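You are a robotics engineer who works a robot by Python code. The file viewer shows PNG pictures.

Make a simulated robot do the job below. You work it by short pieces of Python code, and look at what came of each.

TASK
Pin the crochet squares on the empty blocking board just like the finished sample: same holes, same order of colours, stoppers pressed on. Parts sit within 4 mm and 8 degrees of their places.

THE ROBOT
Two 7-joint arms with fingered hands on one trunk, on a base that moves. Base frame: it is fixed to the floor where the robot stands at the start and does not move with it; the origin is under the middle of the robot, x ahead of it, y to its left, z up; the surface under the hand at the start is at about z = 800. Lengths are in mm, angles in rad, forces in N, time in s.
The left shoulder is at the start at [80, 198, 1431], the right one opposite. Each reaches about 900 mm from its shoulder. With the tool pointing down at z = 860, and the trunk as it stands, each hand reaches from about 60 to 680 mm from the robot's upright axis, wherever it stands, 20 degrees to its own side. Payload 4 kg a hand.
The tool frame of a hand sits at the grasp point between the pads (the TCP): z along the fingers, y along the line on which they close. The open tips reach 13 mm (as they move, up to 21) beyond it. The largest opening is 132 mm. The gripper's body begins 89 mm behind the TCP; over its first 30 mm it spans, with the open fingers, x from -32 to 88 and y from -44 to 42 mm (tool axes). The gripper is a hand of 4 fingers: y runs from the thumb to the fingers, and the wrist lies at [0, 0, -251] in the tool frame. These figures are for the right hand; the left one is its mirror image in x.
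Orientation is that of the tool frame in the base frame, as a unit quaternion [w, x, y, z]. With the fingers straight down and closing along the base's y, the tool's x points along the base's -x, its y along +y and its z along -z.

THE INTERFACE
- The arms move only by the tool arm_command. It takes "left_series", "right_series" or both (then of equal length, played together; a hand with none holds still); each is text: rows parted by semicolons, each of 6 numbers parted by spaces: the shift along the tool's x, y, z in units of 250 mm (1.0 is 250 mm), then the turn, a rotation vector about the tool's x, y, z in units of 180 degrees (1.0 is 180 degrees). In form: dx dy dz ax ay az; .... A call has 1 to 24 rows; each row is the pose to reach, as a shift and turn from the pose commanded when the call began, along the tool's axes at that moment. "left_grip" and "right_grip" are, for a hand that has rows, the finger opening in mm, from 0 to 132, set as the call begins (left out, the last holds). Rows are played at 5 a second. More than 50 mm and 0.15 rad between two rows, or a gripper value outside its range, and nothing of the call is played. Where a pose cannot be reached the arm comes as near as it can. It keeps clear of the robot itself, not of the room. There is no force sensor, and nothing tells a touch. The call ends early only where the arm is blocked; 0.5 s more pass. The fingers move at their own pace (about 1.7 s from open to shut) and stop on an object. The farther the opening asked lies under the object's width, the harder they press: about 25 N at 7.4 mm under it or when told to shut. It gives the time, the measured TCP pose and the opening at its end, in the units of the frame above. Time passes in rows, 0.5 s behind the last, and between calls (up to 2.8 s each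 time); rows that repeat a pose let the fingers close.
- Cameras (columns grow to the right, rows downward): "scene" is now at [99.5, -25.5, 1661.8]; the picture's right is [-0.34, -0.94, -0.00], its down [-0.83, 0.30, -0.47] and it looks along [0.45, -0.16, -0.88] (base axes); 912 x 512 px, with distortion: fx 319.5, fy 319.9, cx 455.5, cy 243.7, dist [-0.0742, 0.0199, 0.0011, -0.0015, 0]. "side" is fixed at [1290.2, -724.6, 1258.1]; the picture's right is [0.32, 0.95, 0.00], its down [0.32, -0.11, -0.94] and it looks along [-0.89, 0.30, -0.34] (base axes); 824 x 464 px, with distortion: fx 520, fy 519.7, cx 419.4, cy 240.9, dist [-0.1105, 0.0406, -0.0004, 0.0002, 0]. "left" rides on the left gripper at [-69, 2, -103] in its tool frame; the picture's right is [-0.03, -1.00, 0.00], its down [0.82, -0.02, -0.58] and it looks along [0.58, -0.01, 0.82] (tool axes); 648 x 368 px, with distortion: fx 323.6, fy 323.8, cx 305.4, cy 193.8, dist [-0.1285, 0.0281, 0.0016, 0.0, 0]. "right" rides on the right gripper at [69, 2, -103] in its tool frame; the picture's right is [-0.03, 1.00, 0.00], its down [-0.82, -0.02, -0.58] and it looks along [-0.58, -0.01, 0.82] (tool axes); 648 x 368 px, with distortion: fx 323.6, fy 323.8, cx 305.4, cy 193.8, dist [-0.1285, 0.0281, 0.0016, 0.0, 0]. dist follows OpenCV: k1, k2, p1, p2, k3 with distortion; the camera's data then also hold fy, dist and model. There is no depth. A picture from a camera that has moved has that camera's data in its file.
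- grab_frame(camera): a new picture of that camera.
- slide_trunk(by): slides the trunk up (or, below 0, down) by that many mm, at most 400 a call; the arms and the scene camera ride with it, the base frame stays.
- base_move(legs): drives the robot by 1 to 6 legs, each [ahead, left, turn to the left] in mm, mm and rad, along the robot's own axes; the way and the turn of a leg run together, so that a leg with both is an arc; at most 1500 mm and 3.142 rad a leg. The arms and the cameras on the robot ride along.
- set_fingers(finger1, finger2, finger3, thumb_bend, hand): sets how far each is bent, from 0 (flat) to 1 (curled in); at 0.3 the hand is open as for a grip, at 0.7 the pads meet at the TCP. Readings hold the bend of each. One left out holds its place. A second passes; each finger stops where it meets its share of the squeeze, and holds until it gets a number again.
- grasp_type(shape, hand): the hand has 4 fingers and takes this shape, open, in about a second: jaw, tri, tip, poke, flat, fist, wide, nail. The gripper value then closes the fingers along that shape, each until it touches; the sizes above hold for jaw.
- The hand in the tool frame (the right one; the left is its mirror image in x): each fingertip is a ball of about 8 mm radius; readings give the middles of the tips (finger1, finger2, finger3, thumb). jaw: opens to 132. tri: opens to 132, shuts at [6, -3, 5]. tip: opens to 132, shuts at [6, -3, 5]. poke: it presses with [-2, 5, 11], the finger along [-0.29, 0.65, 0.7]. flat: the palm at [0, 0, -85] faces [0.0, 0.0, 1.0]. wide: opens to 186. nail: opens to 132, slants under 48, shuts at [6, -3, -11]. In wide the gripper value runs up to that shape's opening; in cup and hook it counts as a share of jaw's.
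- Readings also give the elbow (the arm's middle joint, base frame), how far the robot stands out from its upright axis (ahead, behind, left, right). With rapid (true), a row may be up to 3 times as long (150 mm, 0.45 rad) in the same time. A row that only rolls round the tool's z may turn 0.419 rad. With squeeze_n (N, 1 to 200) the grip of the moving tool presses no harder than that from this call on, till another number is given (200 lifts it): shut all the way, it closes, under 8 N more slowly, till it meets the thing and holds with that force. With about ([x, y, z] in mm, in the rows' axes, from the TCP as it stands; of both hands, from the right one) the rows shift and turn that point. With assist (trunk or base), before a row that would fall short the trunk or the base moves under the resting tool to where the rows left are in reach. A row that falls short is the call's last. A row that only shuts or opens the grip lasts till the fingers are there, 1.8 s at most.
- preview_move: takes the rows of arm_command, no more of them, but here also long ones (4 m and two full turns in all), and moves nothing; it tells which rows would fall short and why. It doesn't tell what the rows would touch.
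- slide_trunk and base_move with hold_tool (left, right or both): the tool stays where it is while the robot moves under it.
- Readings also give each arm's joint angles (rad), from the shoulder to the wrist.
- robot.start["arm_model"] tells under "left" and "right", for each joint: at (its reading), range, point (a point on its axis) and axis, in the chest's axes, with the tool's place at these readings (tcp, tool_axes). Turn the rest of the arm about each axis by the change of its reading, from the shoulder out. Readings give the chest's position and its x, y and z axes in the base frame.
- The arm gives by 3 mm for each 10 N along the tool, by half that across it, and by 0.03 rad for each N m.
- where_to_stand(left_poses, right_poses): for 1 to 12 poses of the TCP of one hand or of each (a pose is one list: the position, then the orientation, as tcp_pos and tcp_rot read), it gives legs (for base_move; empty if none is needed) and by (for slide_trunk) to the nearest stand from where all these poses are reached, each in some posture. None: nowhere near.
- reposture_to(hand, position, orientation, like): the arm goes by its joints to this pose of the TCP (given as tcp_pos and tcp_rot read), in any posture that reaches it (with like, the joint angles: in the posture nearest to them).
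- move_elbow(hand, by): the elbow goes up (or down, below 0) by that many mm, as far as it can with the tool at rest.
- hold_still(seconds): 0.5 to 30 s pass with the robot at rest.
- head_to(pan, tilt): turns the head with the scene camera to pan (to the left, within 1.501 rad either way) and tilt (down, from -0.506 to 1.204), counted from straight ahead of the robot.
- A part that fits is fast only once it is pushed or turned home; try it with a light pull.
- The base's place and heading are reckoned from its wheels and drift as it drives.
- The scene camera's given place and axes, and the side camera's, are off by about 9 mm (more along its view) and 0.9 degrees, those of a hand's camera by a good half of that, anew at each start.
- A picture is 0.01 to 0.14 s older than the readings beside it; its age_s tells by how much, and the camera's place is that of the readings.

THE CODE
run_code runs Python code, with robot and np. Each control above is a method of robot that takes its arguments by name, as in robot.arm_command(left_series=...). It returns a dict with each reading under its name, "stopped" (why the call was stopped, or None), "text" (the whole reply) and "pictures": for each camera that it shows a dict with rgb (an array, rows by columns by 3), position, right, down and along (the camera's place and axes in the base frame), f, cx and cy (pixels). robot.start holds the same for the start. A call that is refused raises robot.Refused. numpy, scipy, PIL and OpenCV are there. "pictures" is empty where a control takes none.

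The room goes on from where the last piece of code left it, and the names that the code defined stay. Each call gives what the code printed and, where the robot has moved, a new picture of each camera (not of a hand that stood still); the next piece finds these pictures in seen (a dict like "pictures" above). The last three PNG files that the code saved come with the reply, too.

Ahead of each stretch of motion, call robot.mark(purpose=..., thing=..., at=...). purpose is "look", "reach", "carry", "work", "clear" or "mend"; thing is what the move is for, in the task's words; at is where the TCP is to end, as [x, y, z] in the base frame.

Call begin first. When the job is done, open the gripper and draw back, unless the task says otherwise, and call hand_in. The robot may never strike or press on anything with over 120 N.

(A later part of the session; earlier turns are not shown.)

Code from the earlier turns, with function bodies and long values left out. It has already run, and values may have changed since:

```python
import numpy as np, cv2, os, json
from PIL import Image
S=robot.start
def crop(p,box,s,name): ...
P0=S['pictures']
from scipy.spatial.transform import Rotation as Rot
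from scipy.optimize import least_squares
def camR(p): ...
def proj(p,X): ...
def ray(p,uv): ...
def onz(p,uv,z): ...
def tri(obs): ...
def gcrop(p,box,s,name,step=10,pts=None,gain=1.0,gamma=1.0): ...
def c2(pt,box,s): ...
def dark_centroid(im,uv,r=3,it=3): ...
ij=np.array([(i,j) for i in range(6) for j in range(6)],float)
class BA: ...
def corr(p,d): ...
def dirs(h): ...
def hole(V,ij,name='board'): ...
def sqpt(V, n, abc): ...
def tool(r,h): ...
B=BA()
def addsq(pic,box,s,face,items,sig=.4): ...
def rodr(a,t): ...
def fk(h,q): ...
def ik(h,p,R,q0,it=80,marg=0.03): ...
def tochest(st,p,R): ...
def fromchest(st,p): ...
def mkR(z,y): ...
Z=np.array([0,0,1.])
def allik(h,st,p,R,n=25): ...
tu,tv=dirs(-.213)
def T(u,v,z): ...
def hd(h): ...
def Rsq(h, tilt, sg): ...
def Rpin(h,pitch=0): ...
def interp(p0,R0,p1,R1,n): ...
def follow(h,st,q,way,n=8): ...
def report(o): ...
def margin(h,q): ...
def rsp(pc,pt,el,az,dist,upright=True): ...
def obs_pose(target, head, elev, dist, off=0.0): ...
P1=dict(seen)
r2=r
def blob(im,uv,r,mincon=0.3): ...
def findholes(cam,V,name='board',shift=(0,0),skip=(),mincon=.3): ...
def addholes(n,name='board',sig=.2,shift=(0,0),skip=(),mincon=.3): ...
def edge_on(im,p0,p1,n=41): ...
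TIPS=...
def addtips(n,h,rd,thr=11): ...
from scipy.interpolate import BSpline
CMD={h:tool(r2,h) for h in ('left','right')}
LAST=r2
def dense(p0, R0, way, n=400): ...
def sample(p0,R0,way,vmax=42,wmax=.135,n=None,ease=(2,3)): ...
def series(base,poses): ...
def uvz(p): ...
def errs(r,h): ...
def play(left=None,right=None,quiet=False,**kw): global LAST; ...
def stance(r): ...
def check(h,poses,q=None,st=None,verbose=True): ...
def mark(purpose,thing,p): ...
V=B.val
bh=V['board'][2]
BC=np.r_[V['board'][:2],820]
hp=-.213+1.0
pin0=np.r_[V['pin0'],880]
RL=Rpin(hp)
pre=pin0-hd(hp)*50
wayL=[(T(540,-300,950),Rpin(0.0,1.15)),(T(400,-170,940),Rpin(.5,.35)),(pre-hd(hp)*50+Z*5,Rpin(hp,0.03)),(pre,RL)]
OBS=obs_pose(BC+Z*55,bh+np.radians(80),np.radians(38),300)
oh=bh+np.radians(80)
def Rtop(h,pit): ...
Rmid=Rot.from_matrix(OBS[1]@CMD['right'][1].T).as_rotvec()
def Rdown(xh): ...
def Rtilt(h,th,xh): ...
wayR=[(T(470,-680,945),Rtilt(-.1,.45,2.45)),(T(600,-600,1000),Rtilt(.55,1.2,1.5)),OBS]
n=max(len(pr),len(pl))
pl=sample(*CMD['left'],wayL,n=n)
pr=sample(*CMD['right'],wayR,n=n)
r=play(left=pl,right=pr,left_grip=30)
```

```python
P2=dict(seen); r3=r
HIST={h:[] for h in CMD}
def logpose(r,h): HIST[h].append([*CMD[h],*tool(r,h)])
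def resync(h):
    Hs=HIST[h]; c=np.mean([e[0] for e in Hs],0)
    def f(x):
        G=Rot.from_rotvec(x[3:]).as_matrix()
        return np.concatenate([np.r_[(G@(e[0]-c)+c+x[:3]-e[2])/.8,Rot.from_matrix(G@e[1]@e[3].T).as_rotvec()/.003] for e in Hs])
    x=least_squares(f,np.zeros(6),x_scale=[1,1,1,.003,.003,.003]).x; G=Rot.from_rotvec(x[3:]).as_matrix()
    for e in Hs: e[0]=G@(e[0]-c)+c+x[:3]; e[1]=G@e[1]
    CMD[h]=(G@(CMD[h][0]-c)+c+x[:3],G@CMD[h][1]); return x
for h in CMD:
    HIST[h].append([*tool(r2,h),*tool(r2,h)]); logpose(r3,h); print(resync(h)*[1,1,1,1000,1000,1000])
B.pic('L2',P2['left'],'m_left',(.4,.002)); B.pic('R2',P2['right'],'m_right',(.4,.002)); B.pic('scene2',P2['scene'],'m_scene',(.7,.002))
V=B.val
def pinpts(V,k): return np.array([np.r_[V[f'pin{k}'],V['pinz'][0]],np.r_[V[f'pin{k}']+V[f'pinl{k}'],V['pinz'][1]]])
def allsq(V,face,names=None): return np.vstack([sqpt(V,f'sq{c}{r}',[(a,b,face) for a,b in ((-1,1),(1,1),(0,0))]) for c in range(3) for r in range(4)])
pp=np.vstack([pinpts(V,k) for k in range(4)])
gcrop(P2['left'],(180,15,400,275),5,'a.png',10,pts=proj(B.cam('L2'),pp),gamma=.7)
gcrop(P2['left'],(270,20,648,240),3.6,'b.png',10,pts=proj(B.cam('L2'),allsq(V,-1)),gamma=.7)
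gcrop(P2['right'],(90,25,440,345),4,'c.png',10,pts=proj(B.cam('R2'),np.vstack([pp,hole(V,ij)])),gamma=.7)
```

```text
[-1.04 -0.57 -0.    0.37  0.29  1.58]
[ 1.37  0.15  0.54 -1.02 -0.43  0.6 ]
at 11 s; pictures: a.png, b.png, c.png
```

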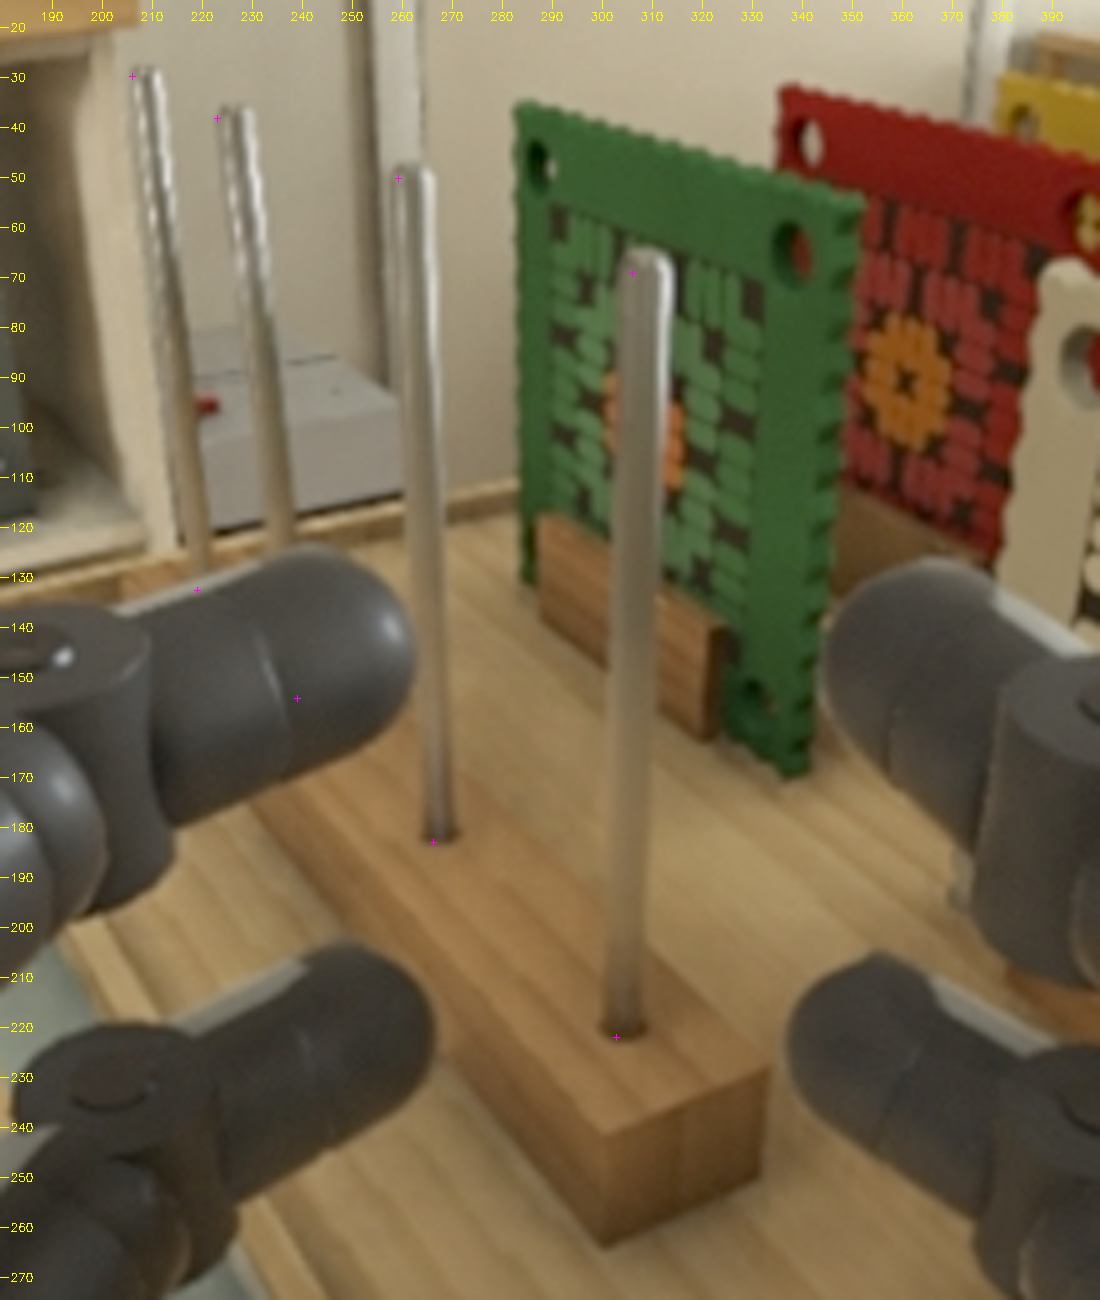

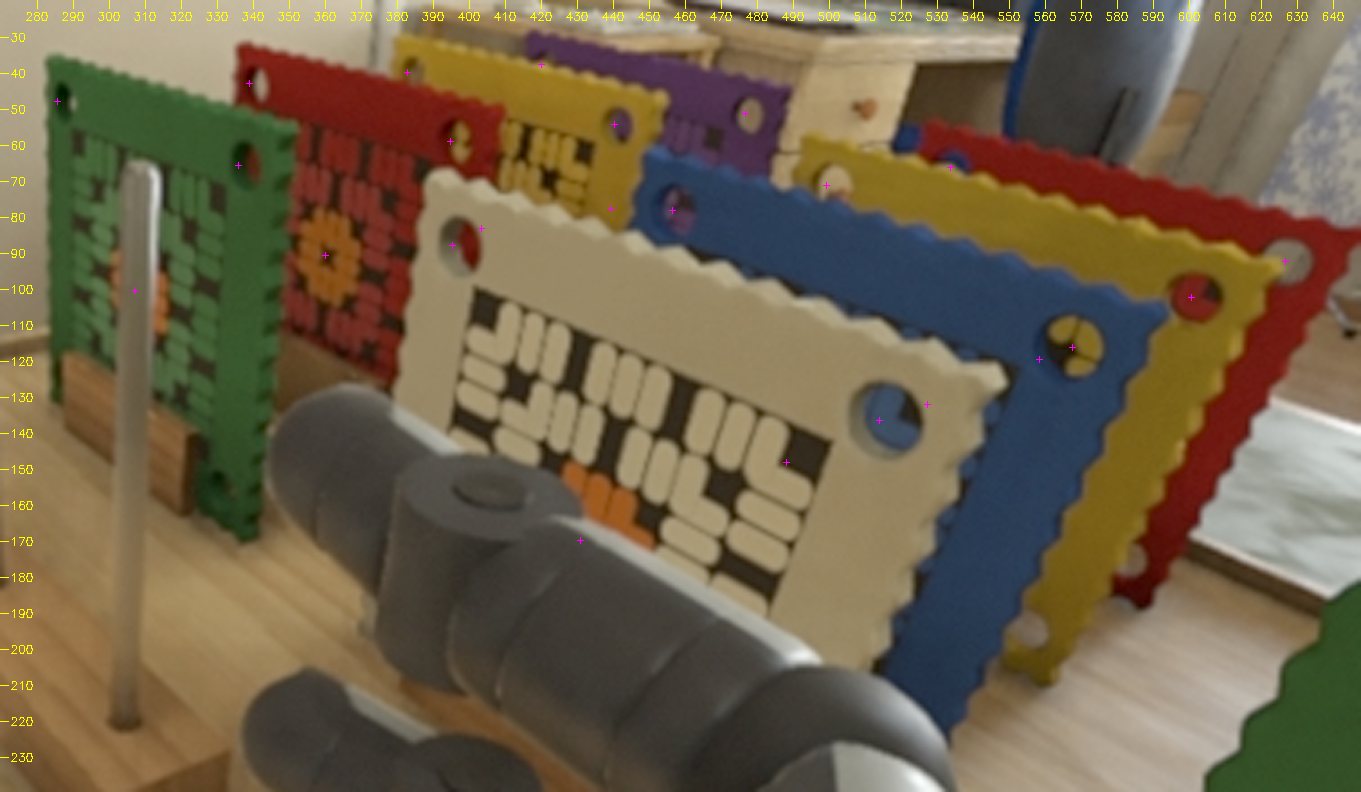

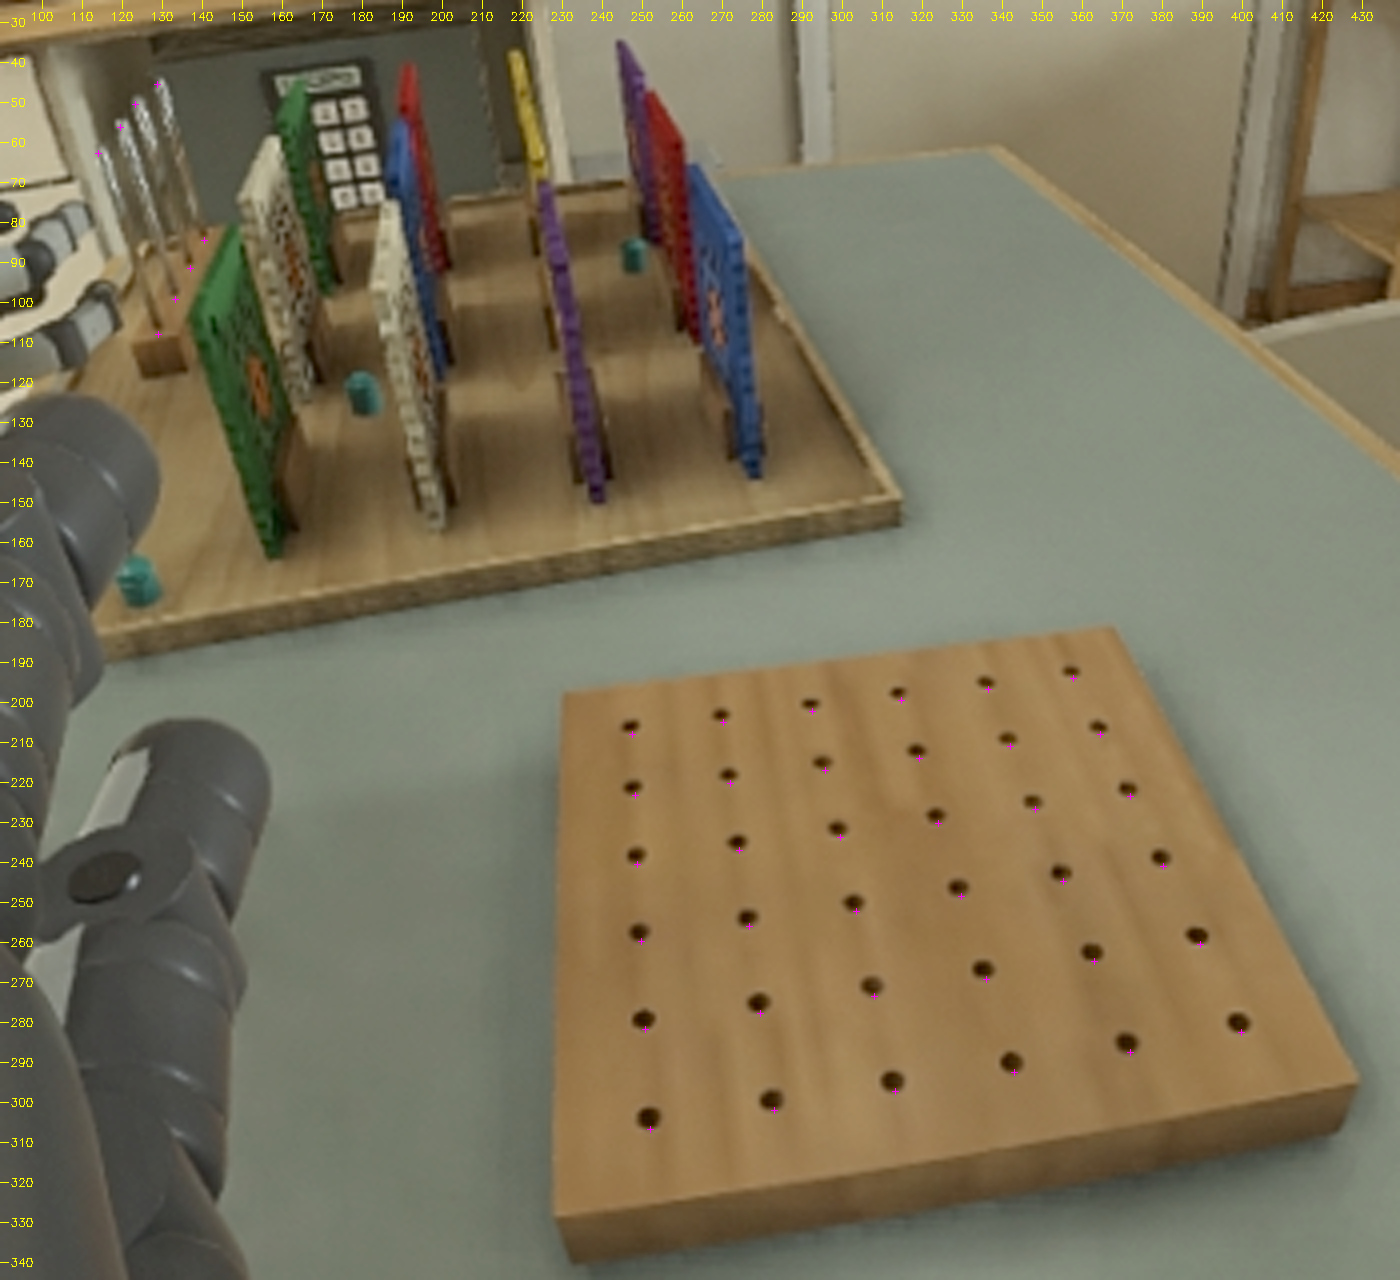

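```python
addholes('R2',shift=(-.4,-2.2)); addholes('scene2',sig=.25,mincon=.12)
bx=(180,15)
for k,(t,b) in enumerate(zip([(644,258),(414,170),(236,110),(148,72)],[(623,1028),(439,834),None,None])):
    B.add('L2',lambda V,k=k:pinpts(V,k)[1],c2(t,bx,5),.5,f'pt{k}')
    if b: B.add('L2',lambda V,k=k:pinpts(V,k)[0],c2(b,bx,5),.5,f'pb{k}')
for k,t in enumerate([(101,149),(123,123),(139,100),(161,81)]): B.add('R2',lambda V,k=k:pinpts(V,k)[1],c2(t,(90,25),4),.5,f'pt{k}')
B.add('R2',lambda V:pinpts(V,0)[0],c2((158,329),(90,25),4),.6,'pb0')
addsq('L2',(180,15),5,-1,{'20':[(1,1,(540,167)),(-1,1,(792,254)),(-1,-1,(757,705))],'21':[(1,1,(805,146)),(0,0,(906,381))]},.5)
addsq('L2',(270,20),3.6,-1,{'10':[(1,1,(459,246)),(-1,1,(886,419))],'11':[(1,1,(673,210)),(-1,1,(1070,346))],'12':[(-1,1,(1195,297))],'22':[(-1,1,(618,124))],'23':[(-1,1,(748,115))],'21':[(-1,1,(455,141))]},.5)
# top corners of the squares in the watching camera
B.par('sqw',48.5,1.5)
def sqcorner(V,n,a,b,c=0):
    k=V['sqw'][0]/(1.5*V['pitch'][0]); return sqpt(V,'sq'+n,[(a*k,b*k,c)])
for n,a,b,q in [('00',1,1,(232,228)),('00',-1,1,(202,316)),('00',-1,-1,(274,557)),('01',1,1,(390,202)),('01',-1,1,(381,280)),('01',-1,-1,(437,529)),('02',1,1,(545,183)),('02',-1,-1,(597,502)),('03',1,1,(695,166)),('03',-1,1,(733,235)),('03',-1,-1,(755,479)),
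                ('10',1,1,(274,137)),('11',1,1,(401,122)),('13',1,1,(650,92)),('20',1,1,(299,79)),('21',1,1,(408,64)),('22',1,1,(515,52)),('23',1,1,(621,41))]:
    B.add('R2',lambda V,n=n,a=a,b=b:sqcorner(V,n,a,b),c2(q,(90,25),4),.5,'cor'+n)
B.solve(); B.show('m_','drift','board','bz','pitch','sq','pin','n_'); B.bad()
V=B.val
for c in range(3):
    for r_ in range(4): print(c,r_,uvz(np.r_[V[f'sq{c}{r_}'][:2],0])[:2])
for k in range(4): print(uvz(pinpts(V,k)[0]))
```

```text
R2 board 36
scene2 board 36
rms 0.64 n 743 prior 50.9 of 183
m_side [-0.317 -3.563 -5.321  0.006 -0.006 -0.009] +- [1.792 1.001 1.054 0.001 0.002 0.001]
m_scene [  7.608  -4.913 -15.074   0.006   0.006  -0.01 ] +- [1.82  2.58  1.424 0.003 0.002 0.002]
m_left [ 2.516 -3.766 -0.12  -0.001  0.013  0.003] +- [0.349 0.3   0.332 0.002 0.002 0.001]
m_right [-1.339 -1.931  7.896 -0.006  0.007  0.003] +- [0.329 0.281 0.35  0.001 0.002 0.001]
n_scene0 [ 0.138 -0.084  0.102 -0.    -0.    -0.   ] +- [0.487 0.488 0.491 0.001 0.001 0.002]
n_L0 [ 0.3    0.254  0.09   0.002 -0.    -0.001] +- [0.369 0.363 0.359 0.002 0.002 0.002]
n_R0 [ 0.424  0.295 -0.074  0.001 -0.002  0.001] +- [0.37  0.365 0.348 0.001 0.001 0.001]
board [ 555.874 -550.468   -0.316] +- [0.33  0.344 0.001]
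bz [820.62] +- [0.289]
pitch [26.018] +- [0.021]
sqz [855.627] +- [0.316]
sqt [5.835] +- [0.242]
sq00 [ 441.199 -243.099   -0.202    0.011] +- [0.483 0.459 0.006 0.006]
sq01 [ 501.814 -256.223   -0.21     0.007] +- [0.493 0.453 0.007 0.006]
sq02 [ 563.032 -270.054   -0.217    0.005] +- [0.518 0.467 0.009 0.008]
sq03 [ 623.887 -283.143   -0.224    0.001] +- [0.503 0.474 0.007 0.007]
sq10 [ 472.085 -105.927   -0.213    0.001] +- [0.701 0.506 0.008 0.012]
sq11 [ 532.808 -119.38    -0.204    0.001] +- [0.661 0.511 0.008 0.011]
sq12 [ 592.863 -132.499   -0.208    0.003] +- [0.95  0.589 0.017 0.014]
sq13 [ 654.102 -146.006   -0.211    0.   ] +- [0.615 0.568 0.01  0.008]
sq20 [502.047  30.742  -0.217   0.001] +- [0.62  0.591 0.005 0.006]
sq21 [562.247  17.184  -0.216   0.005] +- [0.684 0.621 0.007 0.01 ]
sq22 [622.979   4.22   -0.206  -0.001] +- [0.817 0.717 0.012 0.011]
sq23 [684.165  -9.25   -0.213  -0.007] +- [0.732 0.728 0.01  0.009]
pinz [825.021 916.236] +- [0.468 0.333]
pin0 [405.09  -60.608] +- [0.567 0.58 ]
pinl0 [0.612 0.372] +- [0.44  0.416]
pin1 [415.941 -11.613] +- [0.611 0.635]
pinl1 [ 0.436 -0.24 ] +- [0.44  0.439]
pin2 [426.931  37.405] +- [0.75  0.702]
pinl2 [-1.974  2.066] +- [0.556 0.495]
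pin3 [437.736  85.813] +- [0.788 0.74 ]
pinl3 [ 0.067 -0.047] +- [0.547 0.501]
drift [1.091 0.1   0.002] +- [0.727 0.955 0.002]
n_L1 [-0.465 -0.185  0.103 -0.     0.001  0.   ] +- [0.323 0.316 0.324 0.002 0.001 0.001]
n_R1 [-0.041 -0.067 -0.024 -0.     0.001 -0.   ] +- [0.37  0.369 0.376 0.001 0.002 0.002]
n_scene1 [-0.074  0.095 -0.234  0.     0.    -0.   ] +- [0.666 0.664 0.673 0.001 0.001 0.002]
n_L2 [ 0.018  0.017 -0.016 -0.001  0.001  0.001] +- [0.364 0.335 0.354 0.001 0.002 0.001]
n_R2 [ 0.176  0.695 -0.028  0.002 -0.     0.   ] +- [0.342 0.32  0.325 0.001 0.001 0.001]
n_scene2 [-0.093  0.003 -0.039  0.     0.     0.   ] +- [0.665 0.663 0.674 0.001 0.001 0.002]
sqw [48.527] +- [0.189]
side board [[-0.1, -0.6]]
side sample [[1.5, 0.8]]
R2 cor00 [[-1.6, -0.6]]
R2 cor01 [[-0.6, 1.3]]
0 0 [ 482.62 -144.34]
0 1 [ 544.64 -144.35]
0 2 [ 607.4  -144.93]
0 3 [ 669.64 -144.86]
1 0 [483.81  -3.74]
1 1 [546.    -4.05]
1 2 [607.47  -4.18]
1 3 [670.18  -4.43]
2 0 [484.2  136.18]
2 1 [545.91 135.65]
2 2 [608.01 135.82]
2 3 [670.66 135.59]
[408.75  26.4  825.02]
[409.    76.58 825.02]
[409.38 126.81 825.02]
[409.7  176.41 825.02]
at 11 s; pictures: none, as the robot has not moved
```

```python
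def line(h,p,R=None,**kw):
    return sample(*CMD[h],[(p,CMD[h][1] if R is None else R)],**kw)
def grip(w,h='left',**kw): return play(**{h:[CMD[h]],h+'_grip':w},**kw)
def pinat(k,z):
    a,b=pinpts(B.val,k); return a+(b-a)*(z-a[2])/(b[2]-a[2])
g0=pinat(0,880)-hd(hp)*4.5
mark('reach','first pin',g0)
r=play(left=line('left',g0,RL,vmax=22)); logpose(r,'left')
Pa=robot.grab_frame(camera='left')['pictures']['left']
r=grip(0); print(r['left_fingertips'],r['left_bend'])
gcrop(Pa,(130,0,480,368),3,'a.png',20,gamma=.7)
```

```text
t=12.0 left uvz [406.6  22.9 881. ] err [-0.1 -0.   1. ] [-0.  0. -0.] w 28.8 q [-0.283, -0.485, -0.166, 1.89, 1.021, 1.541, -0.106] chest 1317.7
t=13.5 left uvz [406.2  24.7 881.1] err [-0.5  1.8  1.1] [-2.  0. -2.] w 0.0 q [-0.274, -0.483, -0.168, 1.89, 1.021, 1.529, -0.099] chest 1317.7
[[-19.0, 6.1, 5.6], [17.9, 4.4, 4.6], [18.5, -4.2, 5.2], [-18.3, -5.3, 5.1]] [0.71, 0.72, 0.71, 0.7]
at 14 s; pictures: scene, left, side, a.png
```

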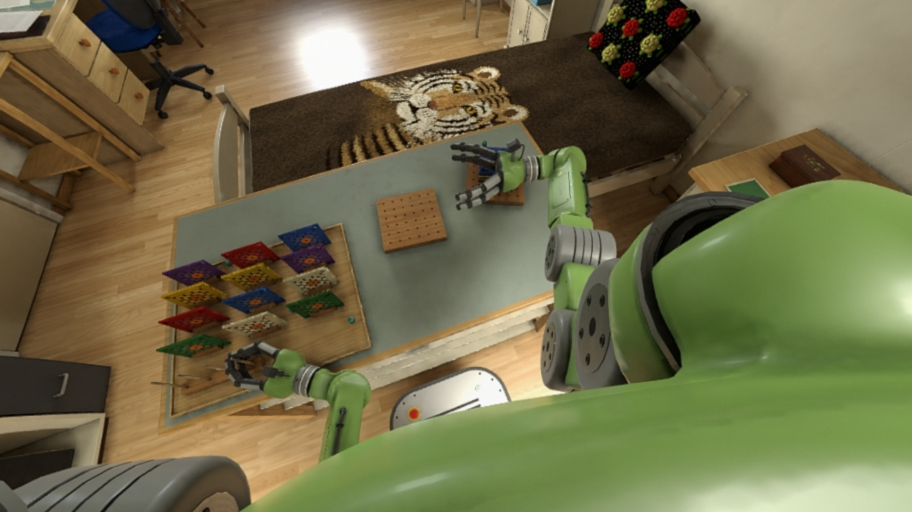

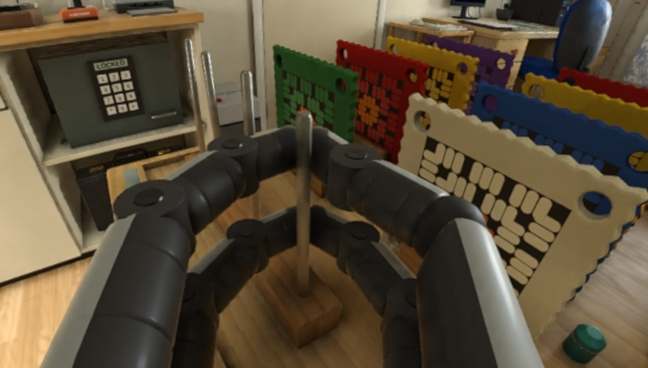

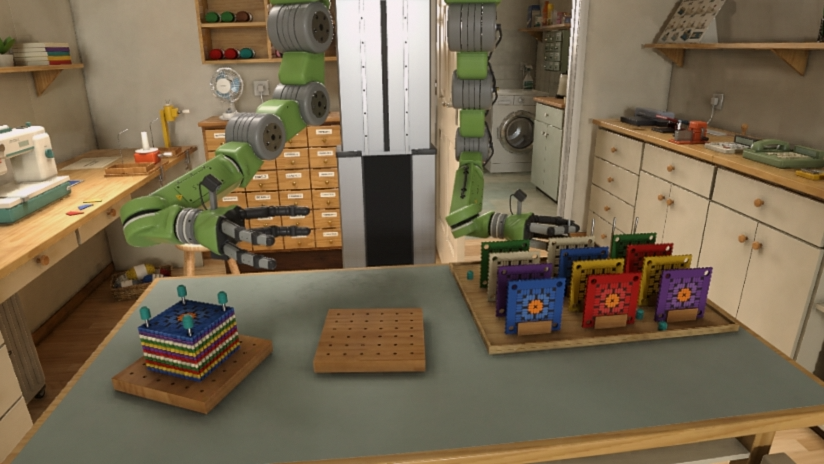

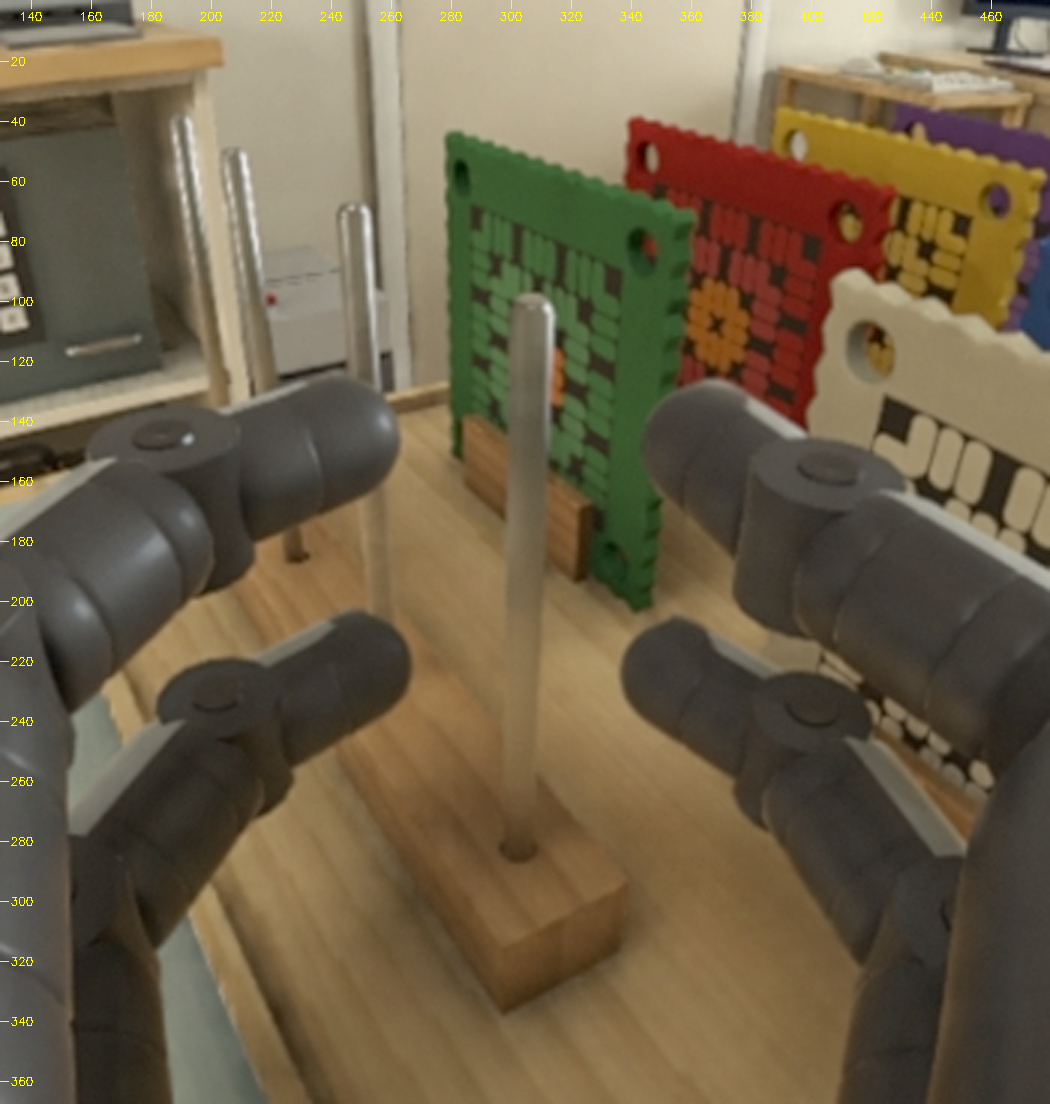

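```python
P3=dict(seen); r4=r
Pr=robot.grab_frame(camera='right')['pictures']['right']
gcrop(P3['left'],(190,90,430,360),5,'a.png',10,gamma=.55)
a=gcrop(P2['side'],(440,200,760,370),4,None,20); b=gcrop(P3['side'],(440,200,760,370),4,None,20); Image.fromarray(np.vstack([a,b])).save('b.png')
a=gcrop(P2['right'],(60,25,330,200),4,None,20); b=gcrop(Pr,(60,25,330,200),4,None,20); Image.fromarray(np.vstack([a,b])).save('c.png')
def lc(p): return corr(p,B.val['m_left'])
def toolof(p,h='left'):
    # tool pose that belongs to a hand picture
    Rm,tm=MOUNT[h]; R=camR(p).T@Rm.T; return p['position']-R@tm,R
MOUNT={}
for h in ('left','right'):
    p,R=tool(r3,h); MOUNT[h]=(R.T@camR(P2[h]).T,R.T@(P2[h]['position']-p)); print(MOUNT[h])
for nm,P,b,t in (('before',Pa,c2((518,850),(130,0),3),c2((533,305),(130,0),3)),('after',P3['left'],(304,292),(305,116))):
    p,R=toolof(P); c=lc(P); Xb=onz(c,b,825)[0]; Xt=onz(c,t,916)[0]
    print(nm,'base',uvz(Xb),R.T@(Xb-p),'top',uvz(Xt),R.T@(Xt-p))
```

```text
(array([[-0.03,  0.82,  0.58],
       [-1.  , -0.02, -0.02],
       [-0.  , -0.58,  0.82]]), array([ -69.35,    1.72, -101.15]))
(array([[-0.03, -0.82, -0.58],
       [ 1.  , -0.02, -0.02],
       [ 0.  , -0.58,  0.82]]), array([  67.92,    0.55, -103.38]))
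before base [408.44  26.01 825.  ] [54.53 -0.95  4.63] top [408.93  26.13 916.  ] [-36.47  -1.12   4.99]
after base [407.85  23.36 825.  ] [55.69 -1.93 -0.02] top [403.95  19.43 916.  ] [-35.32  -0.53  -5.31]
at 15 s; pictures: a.png, b.png, c.png
```

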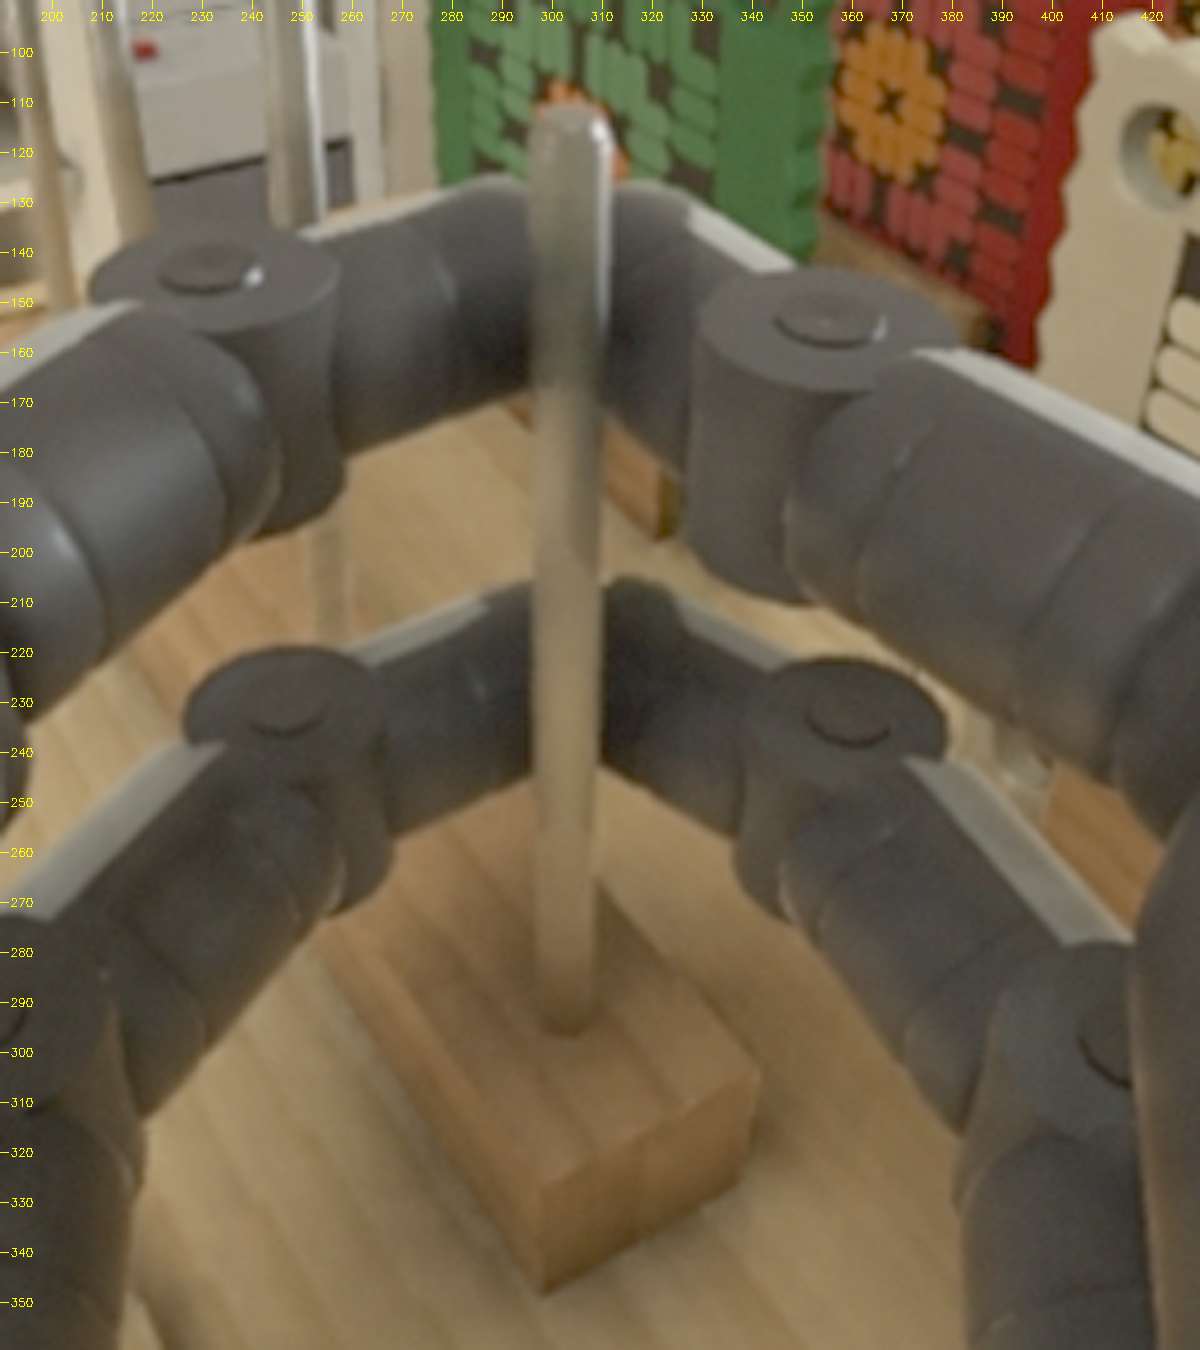

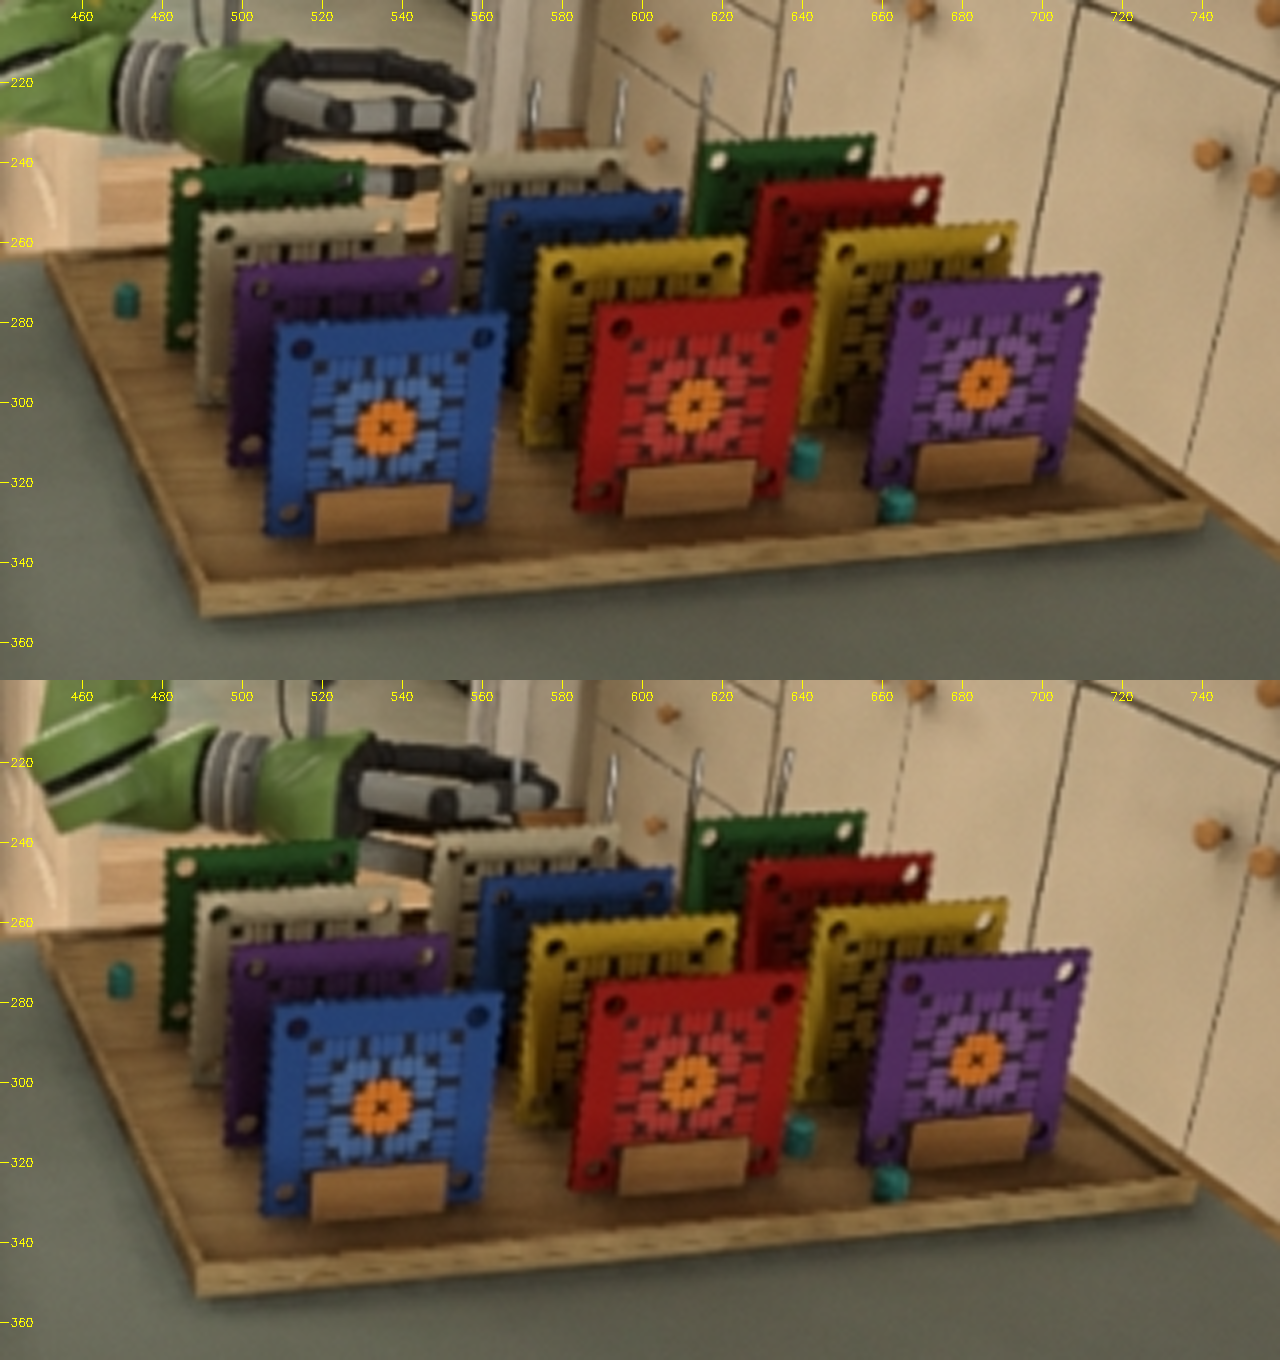

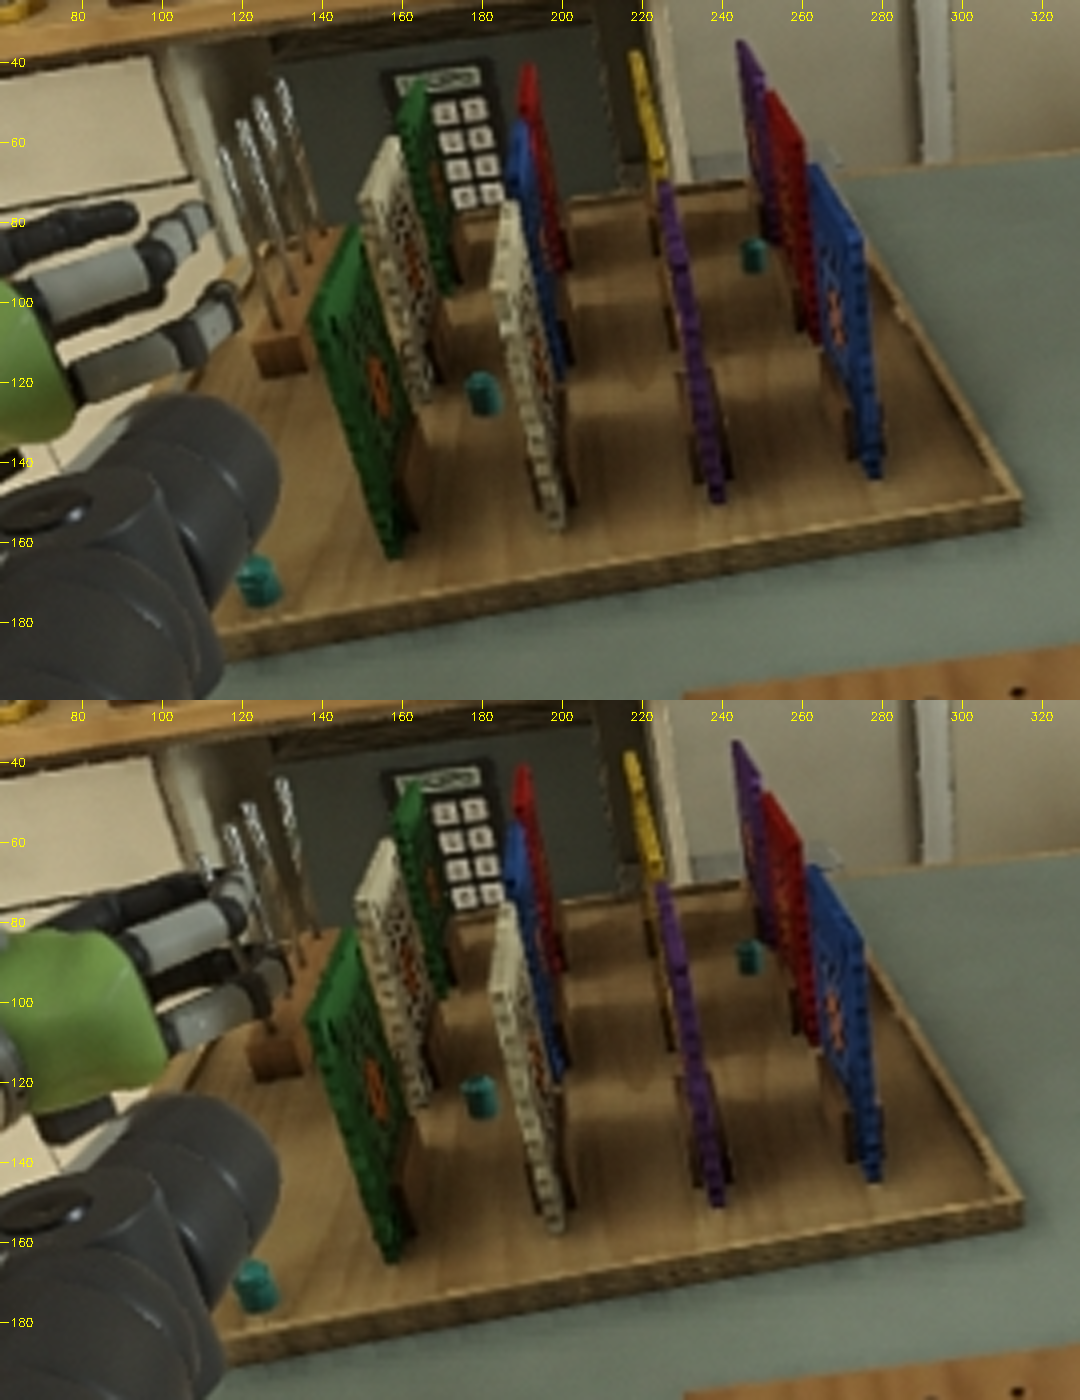

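```python
for k in range(3):
    g=robot.grab_frame(camera='left')
    if k==0: print(g.keys(), g['text'])
    if 'left_tcp_pos' in g:
        p,R=tool(g,'left'); c=g['pictures']['left']; print(p,R.T@(c['position']-p),c['position'],(R.T@camR(c).T).round(4).tolist(),g['left_fingertips'])
    else: print(g['pictures']['left']['position'])
for nm,rd,P in (('start',S,P0),('r2',r2,P1),('r3',r3,P2),('r4',r4,P3)):
    for h in ('left','right'):
        if h not in P: continue
        p,R=tool(rd,h); c=P[h]; print(nm,h,R.T@(c['position']-p),Rot.from_matrix(R.T@camR(c).T).as_rotvec()*1000)
p,R=tool(r2,'left'); c=lc(P1['left']); CT=(R.T@(c['position']-p),R.T@camR(c).T); print(CT)
def intool(P,CT):
    q=dict(P); q['position']=CT[0]; q['right'],q['down'],q['along']=CT[1].T; return q
for nm,P,b,t in (('before',Pa,c2((518,850),(130,0),3),c2((533,305),(130,0),3)),('after',P3['left'],(303,293),(304,116))):
    q=intool(P,CT)
    for uv,x in ((b,880.7-825),(t,880.7-915.5)):
        v=ray(q,uv)[0]; print(nm,q['position']+v*(x-q['position'][0])/v[0])
```

```text
dict_keys(['stopped', 'text', 'taken', 'pictures']) taken
[ 329.4 -133.4  950.1]
[ 329.4 -133.4  950.1]
[ 329.4 -133.4  950.1]
start left [ -70.2    1.6 -102.9] [ -477.78   489.17 -1540.92]
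start right [  69.19    1.34 -102.74] [-474.93 -489.86 1541.38]
r2 left [ -69.36    1.75 -103.44] [ -476.69   489.85 -1542.95]
r2 right [  68.6     1.95 -104.05] [-478.83 -489.16 1539.89]
r3 left [ -69.35    1.72 -101.15] [ -476.34   493.28 -1541.69]
r3 right [  67.92    0.55 -103.38] [-477.09 -490.1  1541.64]
r4 left [ -68.61    0.75 -101.67] [ -477.18   486.94 -1540.17]
r4 right [  68.03    0.58 -103.02] [-477.09 -490.62 1542.07]
(array([ -72.57,   -0.68, -101.36]), array([[-0.02,  0.82,  0.58],
       [-1.  , -0.02, -0.  ],
       [ 0.01, -0.58,  0.82]]))
before [55.7  -0.66  3.73]
before [-34.8   -0.83   8.25]
after [55.7  -1.19 -2.49]
after [-34.8    0.06  -5.73]
at 15 s; pictures: none, as the robot has not moved
```

```python
g0b=CMD['left'][0]-hd(hp)*6
mark('mend','first pin',g0b)
r=play(left=[CMD['left']]*3+[(g0b,CMD['left'][1])],left_grip=13); print(r['left_fingertips'])
Pa=robot.grab_frame(camera='left')['pictures']['left']
gcrop(Pa,(190,70,430,350),5,'a.png',10,gamma=.55)
```

```text
t=16.4 left uvz [403.8  19.2 880.3] err [0.4 1.3 0.3] [ 1.  1. -2.] w 11.7 q [-0.326, -0.49, -0.166, 1.892, 1.014, 1.59, -0.126] chest 1317.7
[[-18.4, 14.0, 7.1], [18.2, 14.1, 4.8], [18.0, -14.0, 5.3], [-17.1, -13.7, 6.8]]
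at 16 s; pictures: scene, left, side, a.png
```

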